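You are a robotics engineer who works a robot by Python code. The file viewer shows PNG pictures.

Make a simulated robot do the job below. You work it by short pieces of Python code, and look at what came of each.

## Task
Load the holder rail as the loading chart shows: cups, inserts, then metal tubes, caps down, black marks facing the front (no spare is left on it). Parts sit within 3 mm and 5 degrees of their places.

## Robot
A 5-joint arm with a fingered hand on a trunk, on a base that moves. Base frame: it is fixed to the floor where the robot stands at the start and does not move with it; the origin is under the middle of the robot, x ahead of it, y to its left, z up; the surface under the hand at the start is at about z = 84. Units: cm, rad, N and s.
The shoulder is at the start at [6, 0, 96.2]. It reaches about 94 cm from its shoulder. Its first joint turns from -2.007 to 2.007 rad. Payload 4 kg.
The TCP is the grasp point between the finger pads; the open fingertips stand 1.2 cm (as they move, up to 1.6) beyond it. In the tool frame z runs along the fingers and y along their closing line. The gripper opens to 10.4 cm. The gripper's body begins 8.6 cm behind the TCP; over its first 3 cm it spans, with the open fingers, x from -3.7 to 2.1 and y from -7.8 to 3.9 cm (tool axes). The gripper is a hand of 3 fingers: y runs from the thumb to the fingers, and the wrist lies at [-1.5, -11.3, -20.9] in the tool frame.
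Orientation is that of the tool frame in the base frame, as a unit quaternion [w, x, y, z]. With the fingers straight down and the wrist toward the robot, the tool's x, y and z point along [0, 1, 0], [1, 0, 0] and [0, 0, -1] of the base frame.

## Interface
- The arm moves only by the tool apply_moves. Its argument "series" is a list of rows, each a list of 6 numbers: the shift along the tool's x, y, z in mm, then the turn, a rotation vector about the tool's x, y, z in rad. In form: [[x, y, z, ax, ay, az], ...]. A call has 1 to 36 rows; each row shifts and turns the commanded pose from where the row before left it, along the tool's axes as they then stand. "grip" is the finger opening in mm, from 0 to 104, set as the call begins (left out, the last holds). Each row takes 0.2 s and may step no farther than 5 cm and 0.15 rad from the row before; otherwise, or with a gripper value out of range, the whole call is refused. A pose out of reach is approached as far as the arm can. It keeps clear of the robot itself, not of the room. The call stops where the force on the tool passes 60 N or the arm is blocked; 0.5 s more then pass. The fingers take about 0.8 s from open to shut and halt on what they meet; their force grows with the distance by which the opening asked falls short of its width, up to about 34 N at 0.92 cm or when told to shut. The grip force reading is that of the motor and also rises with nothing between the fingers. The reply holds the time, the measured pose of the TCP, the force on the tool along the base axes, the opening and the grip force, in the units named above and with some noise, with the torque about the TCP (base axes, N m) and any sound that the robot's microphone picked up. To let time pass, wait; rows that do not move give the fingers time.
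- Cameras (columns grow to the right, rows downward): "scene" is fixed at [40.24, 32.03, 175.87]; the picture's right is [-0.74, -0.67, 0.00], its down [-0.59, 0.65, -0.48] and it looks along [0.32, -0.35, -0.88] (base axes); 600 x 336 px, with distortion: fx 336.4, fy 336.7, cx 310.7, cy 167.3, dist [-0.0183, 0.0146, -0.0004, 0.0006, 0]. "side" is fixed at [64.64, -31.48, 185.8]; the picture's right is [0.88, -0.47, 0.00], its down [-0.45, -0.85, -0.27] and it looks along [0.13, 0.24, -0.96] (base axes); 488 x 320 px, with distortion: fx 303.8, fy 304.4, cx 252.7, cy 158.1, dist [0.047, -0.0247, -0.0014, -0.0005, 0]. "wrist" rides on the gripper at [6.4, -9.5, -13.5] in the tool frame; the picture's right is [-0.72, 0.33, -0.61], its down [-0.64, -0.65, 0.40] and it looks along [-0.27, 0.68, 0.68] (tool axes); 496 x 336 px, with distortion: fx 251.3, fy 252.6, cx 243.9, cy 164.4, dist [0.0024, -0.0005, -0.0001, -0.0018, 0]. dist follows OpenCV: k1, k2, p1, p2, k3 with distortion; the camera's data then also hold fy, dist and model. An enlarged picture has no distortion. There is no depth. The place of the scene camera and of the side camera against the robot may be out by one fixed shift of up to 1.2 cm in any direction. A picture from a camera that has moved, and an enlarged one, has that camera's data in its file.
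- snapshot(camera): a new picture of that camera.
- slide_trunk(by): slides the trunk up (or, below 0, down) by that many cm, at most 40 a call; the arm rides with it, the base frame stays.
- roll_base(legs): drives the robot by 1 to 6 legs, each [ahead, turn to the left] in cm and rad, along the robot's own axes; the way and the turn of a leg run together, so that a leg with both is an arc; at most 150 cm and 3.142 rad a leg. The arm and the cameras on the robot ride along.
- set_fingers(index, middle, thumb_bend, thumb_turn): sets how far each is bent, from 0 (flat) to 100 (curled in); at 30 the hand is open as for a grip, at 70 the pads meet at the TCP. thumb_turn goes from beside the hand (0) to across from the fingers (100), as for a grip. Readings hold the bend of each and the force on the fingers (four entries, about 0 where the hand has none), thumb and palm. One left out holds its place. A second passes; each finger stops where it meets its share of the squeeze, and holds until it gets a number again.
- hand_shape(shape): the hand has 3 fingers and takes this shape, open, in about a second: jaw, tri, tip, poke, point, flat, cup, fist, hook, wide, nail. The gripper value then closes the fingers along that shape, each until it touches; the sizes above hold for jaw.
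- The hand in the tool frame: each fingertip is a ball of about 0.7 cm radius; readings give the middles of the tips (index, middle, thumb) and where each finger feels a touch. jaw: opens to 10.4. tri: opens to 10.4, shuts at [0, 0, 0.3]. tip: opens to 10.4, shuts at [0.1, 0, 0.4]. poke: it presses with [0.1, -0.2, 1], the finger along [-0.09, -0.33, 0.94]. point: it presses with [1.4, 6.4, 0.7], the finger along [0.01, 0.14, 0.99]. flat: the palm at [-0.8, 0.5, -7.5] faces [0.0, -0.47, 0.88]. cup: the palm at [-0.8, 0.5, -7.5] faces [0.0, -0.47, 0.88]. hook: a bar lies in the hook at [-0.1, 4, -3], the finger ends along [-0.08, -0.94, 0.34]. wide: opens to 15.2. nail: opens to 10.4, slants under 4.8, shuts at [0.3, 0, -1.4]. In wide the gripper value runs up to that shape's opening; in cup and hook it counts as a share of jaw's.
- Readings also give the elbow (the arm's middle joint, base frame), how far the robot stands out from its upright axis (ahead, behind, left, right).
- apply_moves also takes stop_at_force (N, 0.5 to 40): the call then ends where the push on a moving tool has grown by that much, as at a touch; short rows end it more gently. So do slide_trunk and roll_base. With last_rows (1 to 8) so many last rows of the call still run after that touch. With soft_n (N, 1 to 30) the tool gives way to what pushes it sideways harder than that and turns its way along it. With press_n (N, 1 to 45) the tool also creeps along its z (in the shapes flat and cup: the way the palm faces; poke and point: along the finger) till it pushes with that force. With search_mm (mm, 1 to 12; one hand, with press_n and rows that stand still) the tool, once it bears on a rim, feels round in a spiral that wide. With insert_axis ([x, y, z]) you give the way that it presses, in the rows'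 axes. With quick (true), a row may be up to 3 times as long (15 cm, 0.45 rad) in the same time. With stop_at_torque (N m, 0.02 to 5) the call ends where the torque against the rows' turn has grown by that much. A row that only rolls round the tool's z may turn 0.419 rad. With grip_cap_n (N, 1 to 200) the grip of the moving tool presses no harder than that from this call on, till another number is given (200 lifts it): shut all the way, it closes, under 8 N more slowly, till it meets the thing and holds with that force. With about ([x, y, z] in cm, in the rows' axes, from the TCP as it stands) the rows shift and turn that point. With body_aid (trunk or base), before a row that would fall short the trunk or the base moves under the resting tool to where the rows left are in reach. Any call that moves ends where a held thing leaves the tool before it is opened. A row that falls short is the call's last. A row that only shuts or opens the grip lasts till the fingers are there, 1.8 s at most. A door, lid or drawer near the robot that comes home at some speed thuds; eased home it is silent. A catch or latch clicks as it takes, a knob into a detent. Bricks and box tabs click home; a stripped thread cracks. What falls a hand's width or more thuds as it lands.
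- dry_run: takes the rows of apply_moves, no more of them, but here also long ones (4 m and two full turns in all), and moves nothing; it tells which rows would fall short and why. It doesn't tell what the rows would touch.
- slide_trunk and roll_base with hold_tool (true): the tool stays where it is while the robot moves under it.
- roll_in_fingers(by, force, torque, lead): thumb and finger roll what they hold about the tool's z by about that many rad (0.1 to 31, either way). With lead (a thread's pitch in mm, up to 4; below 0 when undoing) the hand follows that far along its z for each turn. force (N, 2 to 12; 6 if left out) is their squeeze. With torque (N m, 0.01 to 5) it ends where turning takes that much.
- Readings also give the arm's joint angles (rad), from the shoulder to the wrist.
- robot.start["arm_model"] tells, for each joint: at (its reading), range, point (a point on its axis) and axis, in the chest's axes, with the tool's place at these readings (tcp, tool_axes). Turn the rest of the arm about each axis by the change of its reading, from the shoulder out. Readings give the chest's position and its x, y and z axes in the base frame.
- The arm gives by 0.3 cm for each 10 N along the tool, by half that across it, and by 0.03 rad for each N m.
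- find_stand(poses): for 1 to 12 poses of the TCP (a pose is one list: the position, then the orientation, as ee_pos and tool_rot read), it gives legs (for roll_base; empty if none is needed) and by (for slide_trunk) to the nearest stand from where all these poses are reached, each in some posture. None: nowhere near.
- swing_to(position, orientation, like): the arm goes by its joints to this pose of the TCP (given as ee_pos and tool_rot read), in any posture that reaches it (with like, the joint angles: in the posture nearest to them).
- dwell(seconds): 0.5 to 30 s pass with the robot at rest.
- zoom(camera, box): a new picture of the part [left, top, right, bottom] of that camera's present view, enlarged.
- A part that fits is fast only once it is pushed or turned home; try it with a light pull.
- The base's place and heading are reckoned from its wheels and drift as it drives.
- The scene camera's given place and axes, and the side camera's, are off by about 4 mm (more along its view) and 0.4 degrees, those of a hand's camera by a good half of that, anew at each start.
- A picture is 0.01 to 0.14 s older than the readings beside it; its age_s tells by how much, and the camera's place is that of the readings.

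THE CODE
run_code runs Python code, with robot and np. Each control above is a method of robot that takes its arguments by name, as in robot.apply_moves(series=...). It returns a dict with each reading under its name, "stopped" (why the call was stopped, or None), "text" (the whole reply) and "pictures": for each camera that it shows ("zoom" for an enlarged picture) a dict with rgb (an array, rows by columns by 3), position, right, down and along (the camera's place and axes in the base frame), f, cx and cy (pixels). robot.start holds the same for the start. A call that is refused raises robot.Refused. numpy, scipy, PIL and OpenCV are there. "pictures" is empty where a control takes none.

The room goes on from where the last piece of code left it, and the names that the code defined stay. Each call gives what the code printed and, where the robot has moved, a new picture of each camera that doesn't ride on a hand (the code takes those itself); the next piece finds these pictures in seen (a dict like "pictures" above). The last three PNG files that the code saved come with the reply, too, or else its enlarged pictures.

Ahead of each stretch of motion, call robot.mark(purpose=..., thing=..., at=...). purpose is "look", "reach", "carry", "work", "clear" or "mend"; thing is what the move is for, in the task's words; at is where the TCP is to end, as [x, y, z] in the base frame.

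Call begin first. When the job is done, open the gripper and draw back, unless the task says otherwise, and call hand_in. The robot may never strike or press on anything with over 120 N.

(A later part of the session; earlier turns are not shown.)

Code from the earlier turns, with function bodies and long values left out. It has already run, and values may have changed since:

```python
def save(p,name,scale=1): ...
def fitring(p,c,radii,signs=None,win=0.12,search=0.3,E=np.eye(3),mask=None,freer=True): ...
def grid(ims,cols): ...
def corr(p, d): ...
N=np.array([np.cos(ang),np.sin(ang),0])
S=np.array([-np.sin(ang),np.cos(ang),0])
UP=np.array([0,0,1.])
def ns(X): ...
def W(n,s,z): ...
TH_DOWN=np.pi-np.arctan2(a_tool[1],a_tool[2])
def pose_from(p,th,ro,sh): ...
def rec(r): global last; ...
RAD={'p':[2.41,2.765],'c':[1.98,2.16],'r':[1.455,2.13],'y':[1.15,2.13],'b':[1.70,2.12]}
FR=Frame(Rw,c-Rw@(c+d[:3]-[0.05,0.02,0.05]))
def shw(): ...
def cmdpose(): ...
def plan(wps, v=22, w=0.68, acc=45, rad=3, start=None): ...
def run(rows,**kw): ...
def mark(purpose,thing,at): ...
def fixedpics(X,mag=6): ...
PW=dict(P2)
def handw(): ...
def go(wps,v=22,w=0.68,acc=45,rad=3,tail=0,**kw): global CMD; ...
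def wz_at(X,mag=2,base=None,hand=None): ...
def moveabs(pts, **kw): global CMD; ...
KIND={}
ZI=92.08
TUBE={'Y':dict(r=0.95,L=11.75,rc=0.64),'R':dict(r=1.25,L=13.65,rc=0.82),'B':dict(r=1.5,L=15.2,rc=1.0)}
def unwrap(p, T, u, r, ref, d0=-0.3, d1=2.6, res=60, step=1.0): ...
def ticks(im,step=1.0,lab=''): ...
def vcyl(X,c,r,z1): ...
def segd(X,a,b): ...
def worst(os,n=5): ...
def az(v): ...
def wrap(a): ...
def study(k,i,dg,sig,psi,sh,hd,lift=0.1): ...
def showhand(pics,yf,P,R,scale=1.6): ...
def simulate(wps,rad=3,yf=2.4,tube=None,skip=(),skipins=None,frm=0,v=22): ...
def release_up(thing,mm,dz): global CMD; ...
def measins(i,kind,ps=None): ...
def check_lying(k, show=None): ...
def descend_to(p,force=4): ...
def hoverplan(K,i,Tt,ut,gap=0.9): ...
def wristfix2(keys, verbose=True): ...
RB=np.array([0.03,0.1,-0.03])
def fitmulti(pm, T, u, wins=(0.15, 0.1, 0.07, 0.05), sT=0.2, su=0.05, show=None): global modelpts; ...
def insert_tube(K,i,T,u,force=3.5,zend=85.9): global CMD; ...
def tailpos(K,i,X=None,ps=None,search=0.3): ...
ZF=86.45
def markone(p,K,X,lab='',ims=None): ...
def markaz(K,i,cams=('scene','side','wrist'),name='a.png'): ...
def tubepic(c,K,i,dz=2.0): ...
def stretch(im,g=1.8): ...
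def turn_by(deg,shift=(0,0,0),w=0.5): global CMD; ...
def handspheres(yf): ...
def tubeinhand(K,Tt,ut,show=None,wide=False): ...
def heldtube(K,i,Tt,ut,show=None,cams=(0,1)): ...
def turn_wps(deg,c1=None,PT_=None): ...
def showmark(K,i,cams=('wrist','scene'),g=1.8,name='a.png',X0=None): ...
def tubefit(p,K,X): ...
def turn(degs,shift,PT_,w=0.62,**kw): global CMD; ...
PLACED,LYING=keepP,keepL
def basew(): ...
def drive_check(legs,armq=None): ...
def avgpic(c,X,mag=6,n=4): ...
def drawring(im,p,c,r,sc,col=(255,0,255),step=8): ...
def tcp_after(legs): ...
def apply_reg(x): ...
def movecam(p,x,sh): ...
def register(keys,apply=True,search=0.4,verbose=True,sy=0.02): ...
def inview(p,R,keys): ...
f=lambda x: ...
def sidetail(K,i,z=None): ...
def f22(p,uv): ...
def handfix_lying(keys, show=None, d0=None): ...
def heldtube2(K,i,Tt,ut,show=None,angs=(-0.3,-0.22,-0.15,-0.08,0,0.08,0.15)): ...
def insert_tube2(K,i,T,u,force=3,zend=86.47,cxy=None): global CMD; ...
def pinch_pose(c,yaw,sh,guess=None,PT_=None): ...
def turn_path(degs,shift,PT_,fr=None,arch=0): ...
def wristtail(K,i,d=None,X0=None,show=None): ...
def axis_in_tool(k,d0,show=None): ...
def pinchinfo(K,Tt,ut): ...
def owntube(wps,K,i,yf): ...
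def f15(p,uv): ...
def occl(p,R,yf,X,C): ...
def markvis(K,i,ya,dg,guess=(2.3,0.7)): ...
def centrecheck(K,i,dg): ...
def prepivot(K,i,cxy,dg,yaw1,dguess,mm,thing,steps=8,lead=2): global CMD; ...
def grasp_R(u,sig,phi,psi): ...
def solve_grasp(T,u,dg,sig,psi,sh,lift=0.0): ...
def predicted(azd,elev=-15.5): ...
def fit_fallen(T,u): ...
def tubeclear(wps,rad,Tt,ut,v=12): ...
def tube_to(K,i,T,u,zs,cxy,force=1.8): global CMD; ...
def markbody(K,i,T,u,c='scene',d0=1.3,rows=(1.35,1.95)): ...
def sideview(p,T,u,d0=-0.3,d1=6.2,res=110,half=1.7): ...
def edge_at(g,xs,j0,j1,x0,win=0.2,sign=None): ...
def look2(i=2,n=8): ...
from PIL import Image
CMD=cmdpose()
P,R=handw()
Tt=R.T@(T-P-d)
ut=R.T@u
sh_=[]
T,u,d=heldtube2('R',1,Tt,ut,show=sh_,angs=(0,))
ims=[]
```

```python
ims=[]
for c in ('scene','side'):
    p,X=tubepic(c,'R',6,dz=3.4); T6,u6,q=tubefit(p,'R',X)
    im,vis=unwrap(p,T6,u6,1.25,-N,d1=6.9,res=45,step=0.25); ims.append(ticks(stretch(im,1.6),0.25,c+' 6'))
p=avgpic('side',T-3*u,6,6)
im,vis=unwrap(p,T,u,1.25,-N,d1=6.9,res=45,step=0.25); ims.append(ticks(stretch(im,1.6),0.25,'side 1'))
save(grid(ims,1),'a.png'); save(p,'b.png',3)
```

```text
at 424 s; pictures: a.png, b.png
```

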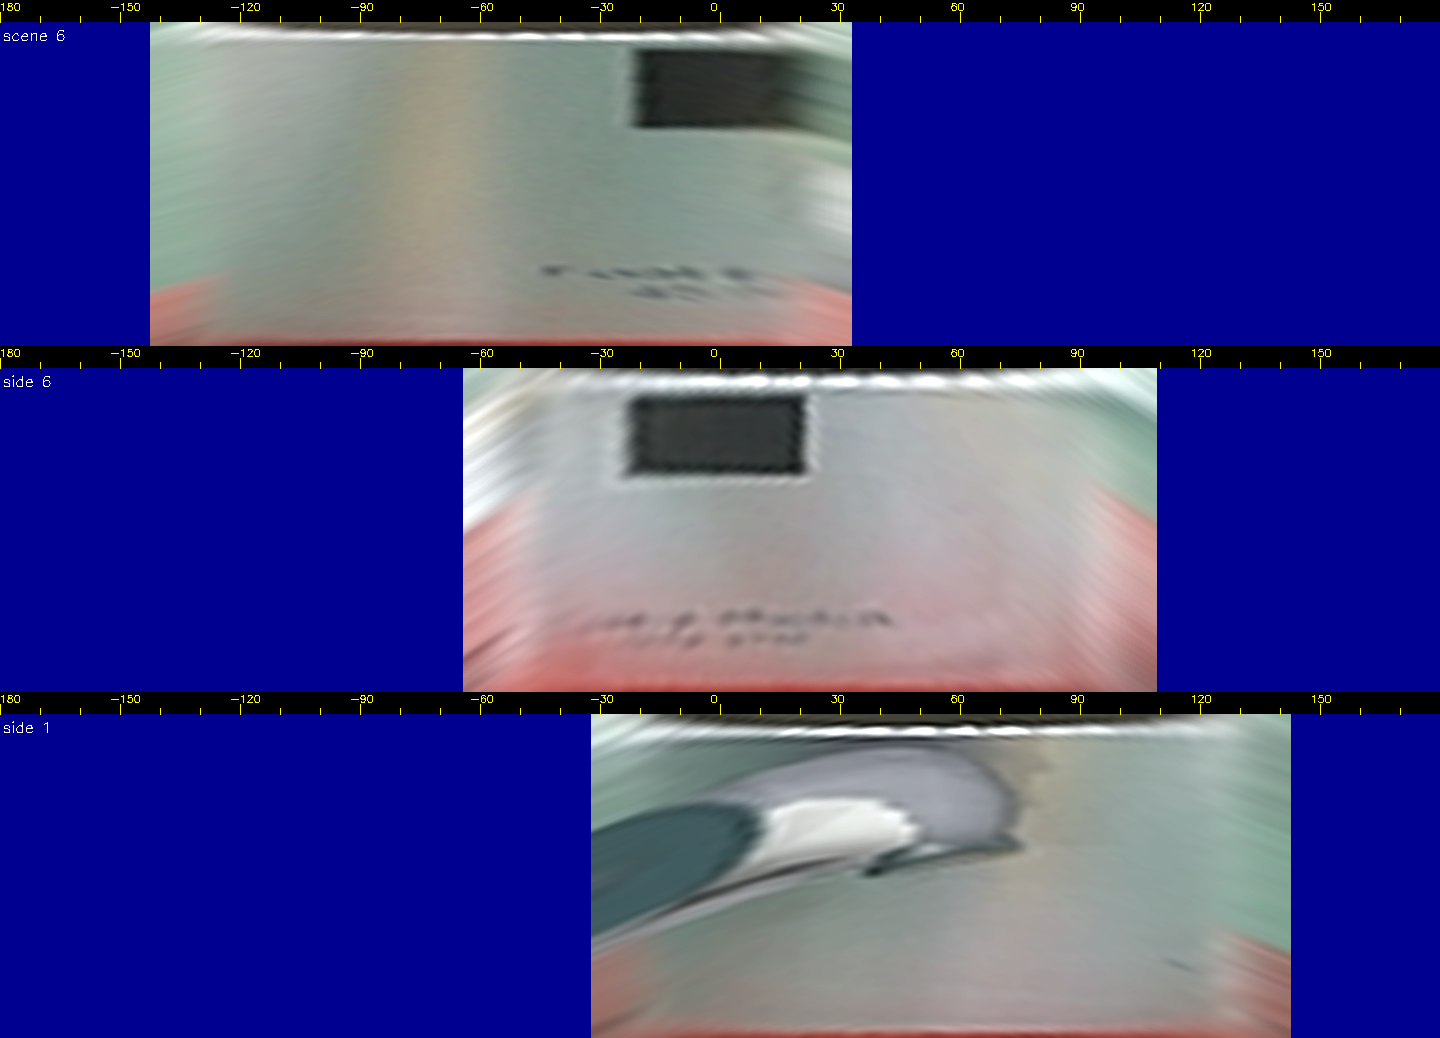

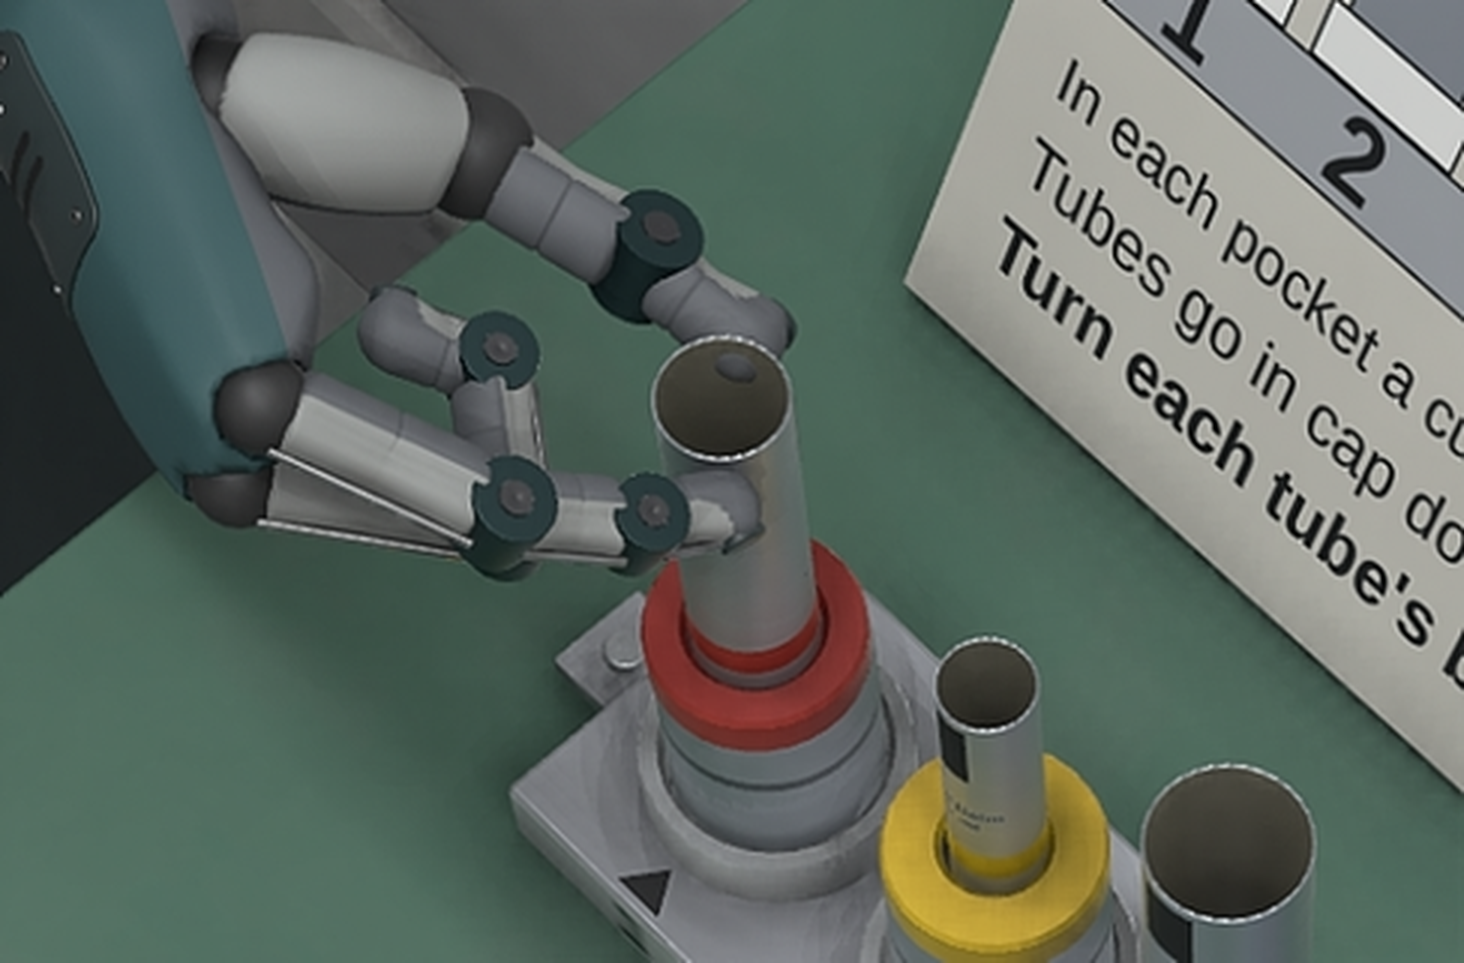

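```python
sh,hd=shw()
cxy=0.5*(T[:2]+PW['p1'][:2]); dg=1.3
pz=np.r_[cxy,ZF+13.65-dg+0.35]; Rd=pose_from(pz,TH_DOWN,0,sh); yaw1=az(Rd[:,1]); print(yaw1)
dgu=np.array([0.05,-0.05,0.03])
wps=prepivot('R',1,cxy,dg,yaw1,dgu,38,'red tube')
print(wps[-1],TH_DOWN)
rows,poses=plan(wps,rad=0.5,start=CMD); print(len(rows),robot.dry_run(series=rows)['text'][:200])
```

```text
-87.15905699944346
[(-107, 1.57, 1.06), (-98, 1.63, 1.06), (-87, 1.7, 1.06)]
rows 15 max step 0.3 0.135 {'tube2': 1.96, 'ins1': 5.91, 'tube3': 6.06, 'ins2': 6.1, 'ins3': 9.85, 'tube4': 12.61}
(array([83.645, 21.251, 99.12 ]), np.float64(2.495803330272647), np.float64(-0.0011119181281574173)) 2.4958036273924997
15 every row is in reach
fingertips at the last pose, as now bent (base frame): [[76.4, 17.0, 98.8], [75.0, 18.7, 104.9], [75.5, 20.4, 99.0]]
at 424 s; pictures: scene, side
```

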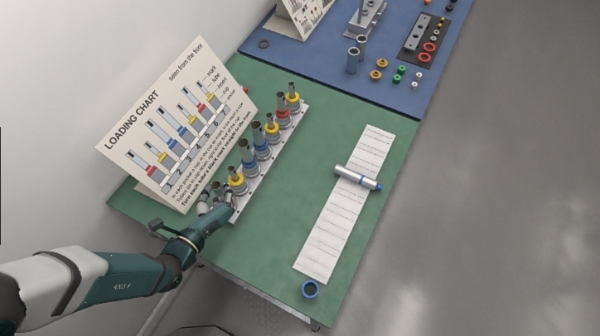

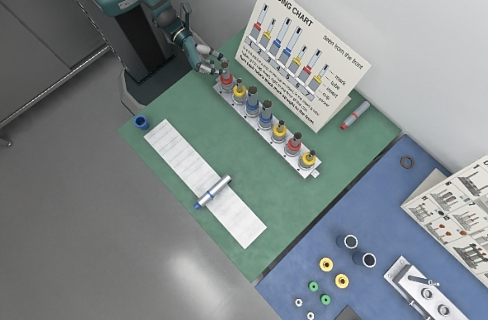

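```python
mark('reach','red tube',wps[-1][0])
r=run([[0]*6]*2+rows,grip=38); CMD=poses[-1] if not r['stopped'] else cmdpose()
PLACED[1]='R'
print(last['fingertips'],FR.w(last['ee_pos'])-handw()[0]-RB)
T,u,d,pw,cor=centrecheck('R',1,dg); print(cor)
print(sidetail('R',1))
out,ims=showmark('R',1,cams=('wrist','side','scene'))
save(pw,'b.png',2)
```

```text
t 428.2 world [83.646 21.211 99.046] F [-0.1, -0.6, -0.9] T [0.04, 0.0, -0.03] w 3.86 gf 0.1 ff [0.1, 0.0, 0.1, 0.1, 0.0, 0.1] stop None chestz 109.27
   > joints allow a turn about the tool's z of: [0.0, 0.0]
[[-0.07, 2.59, 0.4], [-0.94, -0.42, -4.72], [-0.1, -2.69, 0.28]] [-0.028 -0.141 -0.044]
tail [ -0.045  -0.076 100.062] [0.    0.002 1.   ] 0.73 d [-0.178 -0.063 -0.07 ] axis in tool [0.215 0.021 0.288] off across 0.195 y 0.05
[ 0.201  0.012 -0.   ]
(array([ -0.062,  -0.345, 100.1  ]), 0.2)
   wrist 1 tail [  0.099  -0.165 100.067] [0.    0.002 1.   ] 0.7 centre by edge [(-90.2, -1, 0.99, 0.009), (152.0, 1, 0.32, 0.049)]
   side 1 tail [ -0.091  -0.354 100.097] [0.018 0.012 1.   ] 0.2 centre by edge [(63.2, -1, 0.97, 0.061), (32.2, 1, 1.0, 0.037)]
   scene 1 tail [ -0.123  -0.067 100.12 ] [ 0.003 -0.001  1.   ] 0.54 centre by edge []
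at 428 s; pictures: scene, side, a.png, b.png
```

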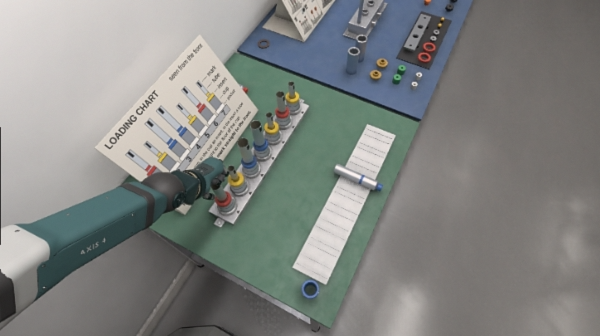

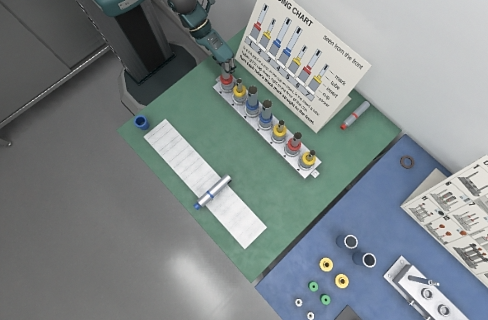

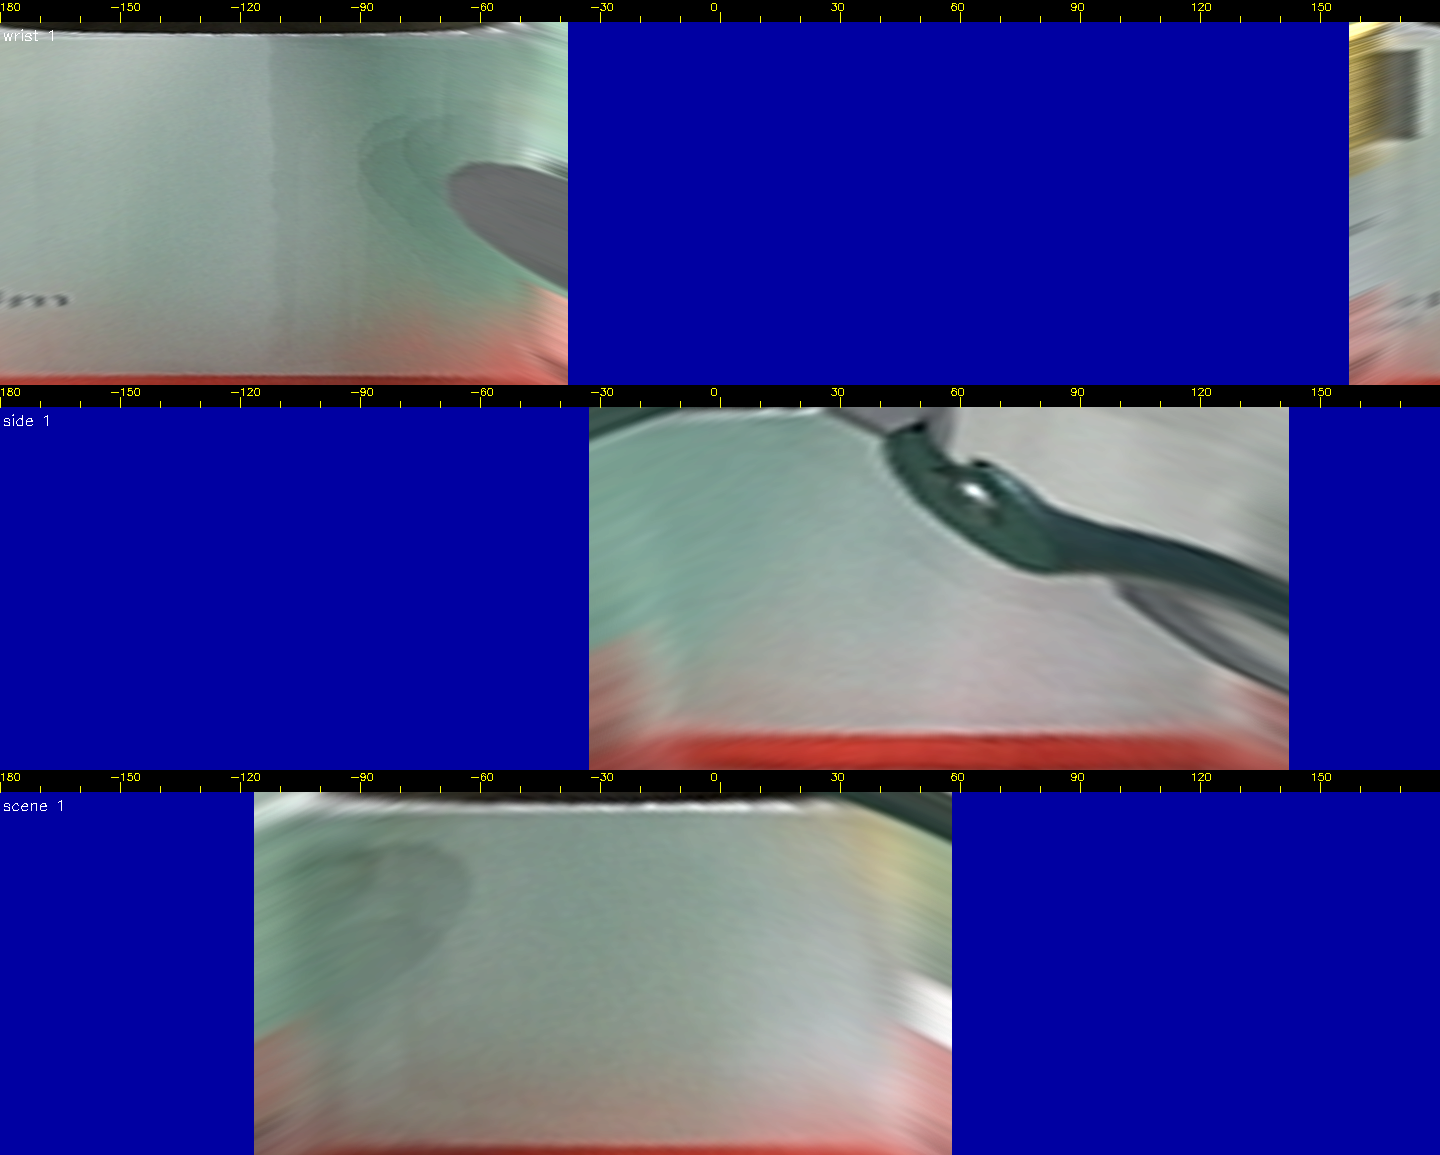

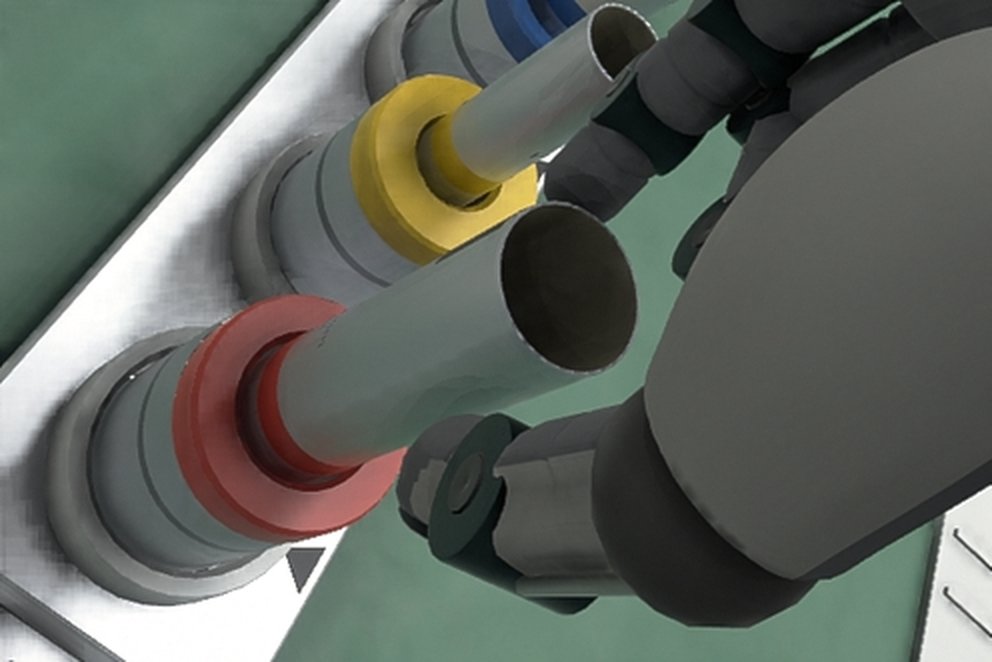

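```python
P,R=handw()
tgt=P+R@np.array([0.15,-0.02,0])
mark('work','red tube',tgt)
r=moveabs([tgt],grip=34)
T,u,d,pw,cor=centrecheck('R',1,dg)
r=rec(robot.roll_in_fingers(by=1.78,force=4)); print(r['text'][:1100])
print('moved',FR.w(last['ee_pos'])-handw()[0]-RB)
T,u,d,pw,cor=centrecheck('R',1,dg)
out,ims=showmark('R',1,cams=('wrist','side','scene'))
save(pw,'b.png',2)
```

```text
t 428.8 world [83.869 21.176 99.086] F [-0.4, -0.3, 0.3] T [-0.01, -0.01, 0.03] w 3.25 gf 0.0 ff [0.1, 0.0, 0.0, 0.1, 0.1, 0.0] stop None chestz 109.27
   > joints allow a turn about the tool's z of: [0.0, 0.0]
tail [  0.203  -0.275 100.106] [-0.001  0.001  1.   ] 0.76 d [ 0.058 -0.241 -0.004] axis in tool [0.072 0.063 0.311] off across 0.052 y 0.09
clock: 437.9
ee_pos: [76.19, 18.56, 99.18]
tool_rot: [-0.001, 0.992, 0.124, -0.001]
contact_force: [0.1, 0.2, -0.7]
mean force: [-0.03, 0.16, 0.37]
ft_torque: [-0.02, -0.01, -0.02]
grip_width: 2.63
grip_force: 0.0
shape: tip
bend: [59.0, 93.0, 63.0, 100.0]
finger forces: [0.0, 0.0, 0.0, 0.1, 0.0, 0.0]
fingertips: [[0.78, 2.03, 0.42], [-0.8, -0.3, -4.7], [-0.81, -2.23, 0.32]]
joint angles: [-0.042, 0.293, 0.0, 1.997, 0.0, 0.208, -0.002]
elbow: [64.61, 57.63, 140.86]
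trunk travel left (down, up): [-60.5, 38.5]
robot x, y, heading: [60.66, 76.09, -1.37]
stands out: [64.4, 28.6, 32.6, 32.6]
chest position: [60.24, 76.35, 109.27]
chest axes: [[0.2032, -0.9791, 0.0], [0.9791, 0.2032, -0.0001], [0.0001, 0.0, 1.0]]
fingers rolled: 1.763
strokes: 3
moved [ 0.048 -0.241  0.006]
tail [ -0.084   0.052 100.056] [-0.     0.004  1.   ] 0.73 d [-0.21  -0.082 -0.104] axis in tool [ 0.104 -0.1    0.26 ] off across 0.084 y -0.07
   wrist 1 tail [  0.151  -0.177 100.061] [-0.001  0.001  1.   ] 0.76 centre by edge [(-62.6, -1, 0.76, 0.012), (-77.7, 1, 0.31, 0.01)]
   side 1 tail [ -0.121  -0.133 100.098] [ 0.003 -0.019  1.   ] 0.2 centre by edge [(73.6, -1, 1.0, 0.045), (-4.8, 1, 0.78, 0.072)]
   scene 1 tail [ -0.164   0.05  100.122] [ 0.003 -0.001  1.   ] 0.47 centre by edge [(-0.1, -1, 0.99, 0.107), (-1.6, 1, 0.63, 0.061)]
at 438 s; pictures: scene, side, a.png, b.png
```

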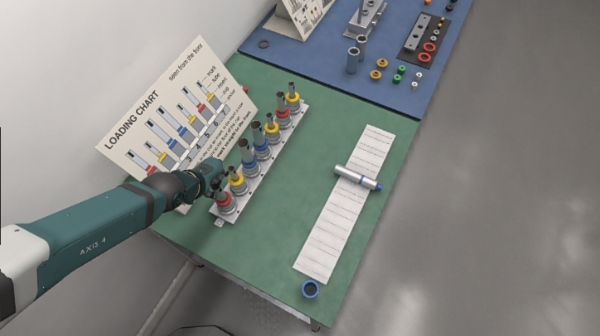

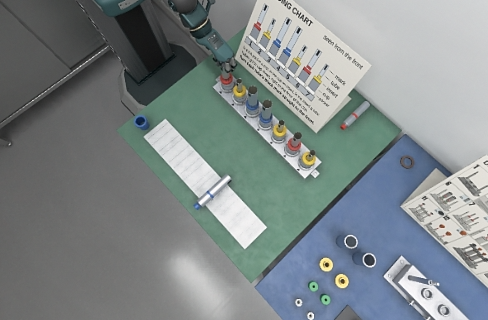

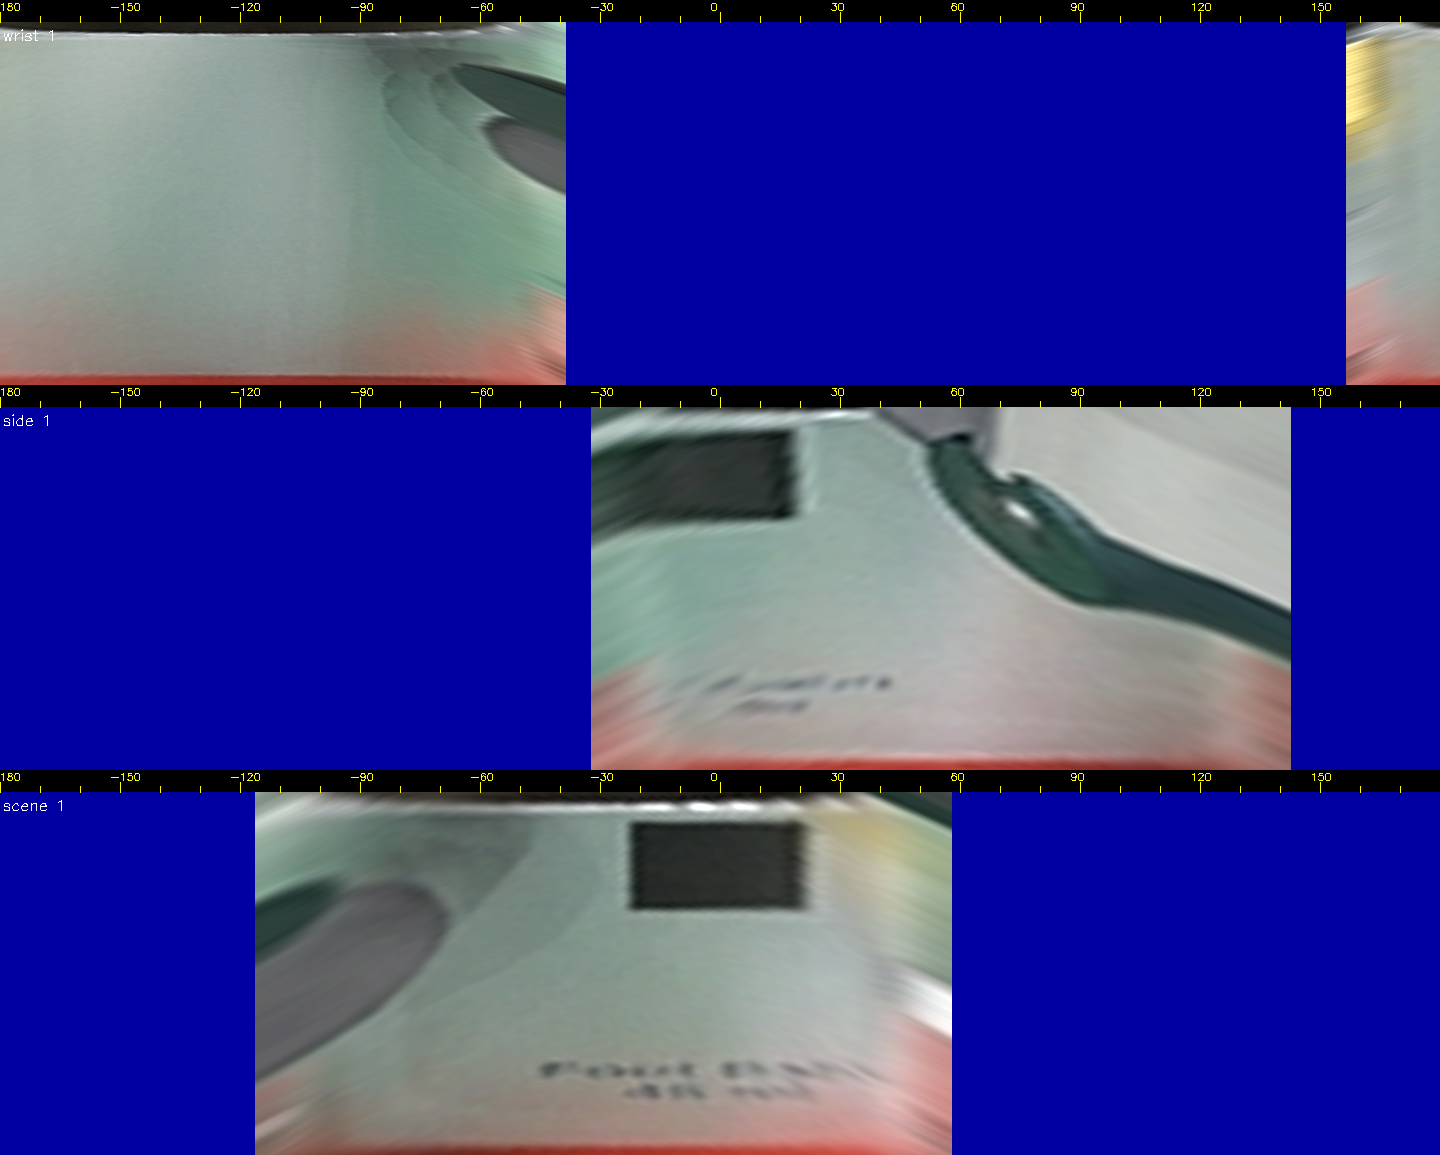

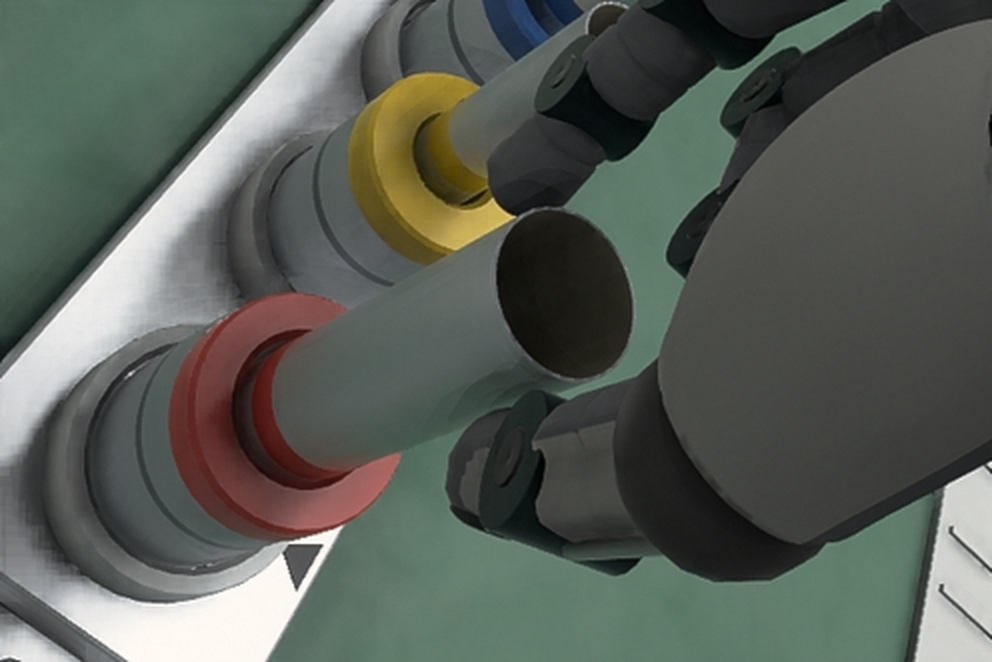

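```python
P,R=handw();q=ns(P)
end=W(q[0]-1,q[1]+8,114)
mark('clear','red tube',end)
wps=[(P+3.2*UP,TH_DOWN,0)]
r=go(wps,v=14)
wps=[(P+7*UP+0.8*S,TH_DOWN,0),(end,TH_DOWN,0)]
rows=simulate(wps,rad=4,yf=6.0)
print(robot.dry_run(series=rows)['text'][:120])
r=go(wps,rad=4,grip=104)
print(r['text'][:300])
```

```text
t 439.0 world [ 83.797  21.211 102.276] F [0.5, -0.6, 0.6] T [0.0, 0.0, 0.04] w 2.67 gf 0.1 ff [0.0, 0.0, 0.0, 0.0, 0.0, 0.1] stop None chestz 109.27
   > joints allow a turn about the tool's z of: [0.0, 0.0]
rows 7 max step 30.2 0.004 {'tube2': 3.44, 'tube1': 4.3, 'tube3': 4.33, 'ins2': 9.39, 'ins1': 10.03, 'ins3': 10.57}
every row is in reach
fingertips at the last pose, as now bent (base frame): [[74.1, 24.2, 113.7], [72.7, 26.5, 118.8], 
t 440.8 world [ 80.535  28.729 114.046] F [-0.1, -0.1, 0.5] T [-0.03, -0.02, 0.01] w 9.24 gf 0.0 ff [0.0, 0.0, 0.0, 0.0, 0.0, 0.1] stop None chestz 109.27
   > joints allow a turn about the tool's z of: [0.0, 0.0]
clock: 440.8
ee_pos: [73.41, 26.33, 114.13]
tool_rot: [-0.002, 0.993, 0.117, -0.001]
contact_force: [-0.1, -0.1, 0.5]
ft_torque: [-0.03, -0.02, 0.01]
grip_width: 9.24
grip_force: 0.0
shape: tip
bend: [31.0, 93.0, 34.0, 97.0]
finger forces: [0.0, 0.0, 0.0, 0.0, 0.0, 0.1]
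fingertips: [[0.02, 5.81, 0.1
at 441 s; pictures: scene, side
```

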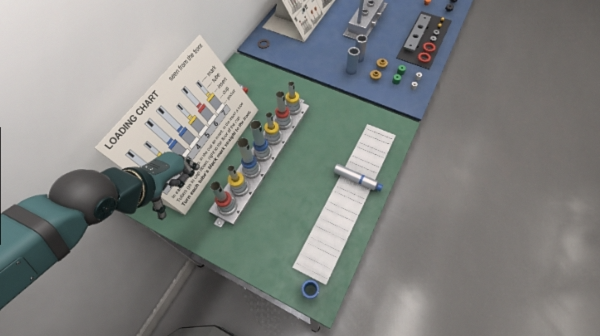

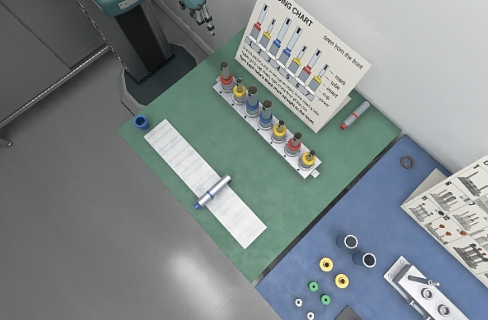

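```python
allims={'scene':[],'side':[]}
for i in range(1,8):
    K=PLACED[i]
    X,n_,ps=tailpos(K,i)
    print(i,K,'tail off',(X[:2]-PW['p%d'%i][:2]).round(2),'|',np.linalg.norm(X[:2]-PW['p%d'%i][:2]).round(2),'| cap z',(X[2]-TUBE[K]['L']).round(2),n_)
    out,ims=showmark(K,i,cams=('scene','side'),name=None)
    for c,im in zip(('scene','side'),ims): allims[c].append(np.array(im)[:150,400:1040])
save(grid([x for pair in zip(allims['scene'],allims['side']) for x in pair],2),'a.png')
```

```text
1 R tail off [-0.12  0.04] | 0.12 | cap z 86.33 2
   scene 1 tail [ -0.168   0.056 100.12 ] [ 0.002 -0.001  1.   ] 0.97 centre by edge [(0.1, -1, 0.99, 0.103), (-1.2, 1, 0.63, 0.058)]
   side 1 tail [ -0.124  -0.02  100.116] [ 0.002 -0.     1.   ] 0.77 centre by edge [(36.0, -1, 0.74, 0.015), (-2.4, 1, 0.8, 0.075)]
2 Y tail off [0.19 0.  ] | 0.19 | cap z 86.35 2
   scene 2 tail [ 0.165  0.021 98.06 ] [ 0.008 -0.002  1.   ] 0.95 centre by edge [(2.0, -1, 0.96, 0.076), (-0.2, 1, 0.52, 0.033)]
   side 2 tail [ 0.191 -0.018 98.061] [0.007 0.003 1.   ] 0.77 centre by edge [(0.8, -1, 0.29, 0.023), (-1.9, 1, 0.85, 0.061)]
3 B tail off [-0.08 -0.06] | 0.1 | cap z 86.28 2
   scene 3 tail [ -0.154  -0.017 101.669] [-0.002  0.002  1.   ] 0.86 centre by edge [(2.4, -1, 0.92, 0.096), (0.9, 1, 0.39, 0.035)]
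   side 3 tail [ -0.097  -0.148 101.674] [ 0. -0.  1.] 0.87 centre by edge [(1.3, -1, 0.36, 0.033), (0.0, 1, 0.9, 0.115)]
4 B tail off [-0.09  0.1 ] | 0.13 | cap z 86.29 2
   scene 4 tail [ -0.168   0.173 101.668] [-0.001  0.003  1.   ] 0.82 centre by edge [(2.2, -1, 0.88, 0.097), (0.7, 1, 0.32, 0.029)]
   side 4 tail [ -0.126   0.054 101.67 ] [0.001 0.    1.   ] 0.91 centre by edge [(1.3, -1, 0.46, 0.063), (-0.2, 1, 0.94, 0.099)]
5 Y tail off [0.04 0.12] | 0.13 | cap z 86.38 2
   scene 5 tail [ 0.022  0.154 98.055] [ 0.009 -0.     1.   ] 0.74 centre by edge [(2.1, -1, 0.85, 0.056), (-3.5, 1, 0.33, 0.014)]
   side 5 tail [ 0.032  0.113 98.059] [0.004 0.006 1.   ] 0.73 centre by edge [(1.1, -1, 0.59, 0.039), (-1.7, 1, 0.98, 0.076)]
6 R tail off [-0.03 -0.02] | 0.03 | cap z 86.33 2
   scene 6 tail [ -0.07    0.038 100.109] [0.002 0.001 1.   ] 0.63 centre by edge [(1.6, -1, 0.82, 0.062), (-38.0, 1, 0.77, 0.011)]
   side 6 tail [ -0.058  -0.04  100.121] [0.002 0.002 1.   ] 0.92 centre by edge [(-0.7, -1, 0.69, 0.082), (-1.2, 1, 1.0, 0.084)]
7 Y tail off [ 0.04 -0.03] | 0.05 | cap z 86.41 2
   scene 7 tail [ 0.04  -0.016 98.057] [0.014 0.002 1.   ] 0.58 centre by edge [(1.6, -1, 0.79, 0.052), (-7.2, 1, 0.29, 0.015)]
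   side 7 tail [ 0.044 -0.041 98.064] [0.016 0.011 1.   ] 0.86 centre by edge [(0.1, -1, 0.83, 0.078), (-2.0, 1, 0.99, 0.071)]
at 468 s; pictures: a.png
```

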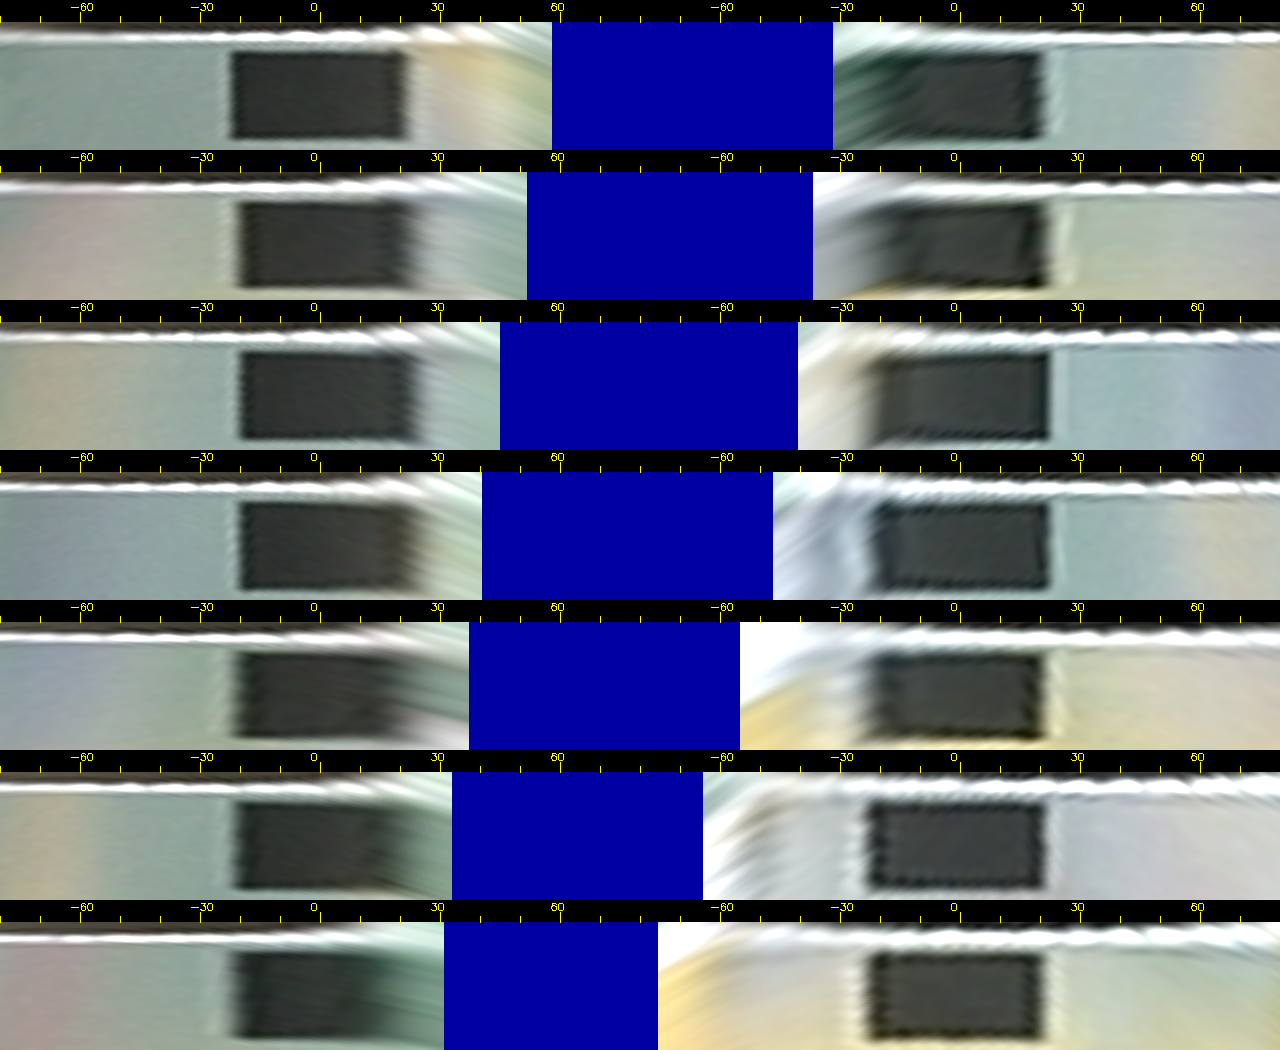

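```python
for i in range(1,8):
    K=PLACED[i]; X=np.r_[PW['i%d'%i][:2],ZI]; ps=fixedpics(X-[0,0,1]); o=[]
    for p in ps:
        try:
            c,rr,q=fitring(p,X,RAD[KIND['i%d'%i]],signs=[1,-1],search=0.25,freer=False); o.append(((c-PW['p%d'%i])[:2].round(2).tolist(),round(q,2)))
        except Exception as e: o.append(str(e)[:30])
    print('insert',i,KIND['i%d'%i],o)
z=robot.zoom(camera='side',box=[195,0,385,190])['pictures']['zoom']
Image.fromarray(z['rgb']).resize((z['rgb'].shape[1]*3,z['rgb'].shape[0]*3),Image.LANCZOS).save('/tmp/a.png')
now=[robot.snapshot(camera=c)['pictures'][c]['rgb'] for c in('scene','side')]
st=[robot.start['pictures'][c]['rgb'] for c in('scene','side')]
im=np.zeros((336*2,600+488,3),np.uint8)
im[:336,:600]=st[0];im[:320,600:]=st[1];im[336:,:600]=now[0];im[336:656,600:]=now[1]
Image.fromarray(im).resize((1632,1008),Image.LANCZOS).save('/tmp/b.png')
z=robot.zoom(camera='scene',box=[180,60,340,240])['pictures']['zoom']
Image.fromarray(z['rgb']).resize((z['rgb'].shape[1]*3,z['rgb'].shape[0]*3),Image.LANCZOS).save('/tmp/c.png')
```

```text
insert 1 r [([-0.07, 0.01], 0.56), ([-0.06, -0.01], 0.54)]
insert 2 y [([0.11, 0.03], 0.7), ([0.1, 0.0], 0.63)]
insert 3 b [([-0.07, 0.01], 0.56), ([-0.08, -0.03], 0.51)]
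insert 4 b [([-0.06, 0.11], 0.55), ([-0.04, 0.07], 0.54)]
insert 5 y [([-0.0, 0.09], 0.73), ([0.0, 0.08], 0.62)]
insert 6 r [([0.04, -0.04], 0.55), ([0.04, -0.07], 0.54)]
insert 7 y [([0.03, -0.07], 0.72), ([0.02, -0.07], 0.65)]
at 476 s; pictures: a.png, b.png, c.png
```

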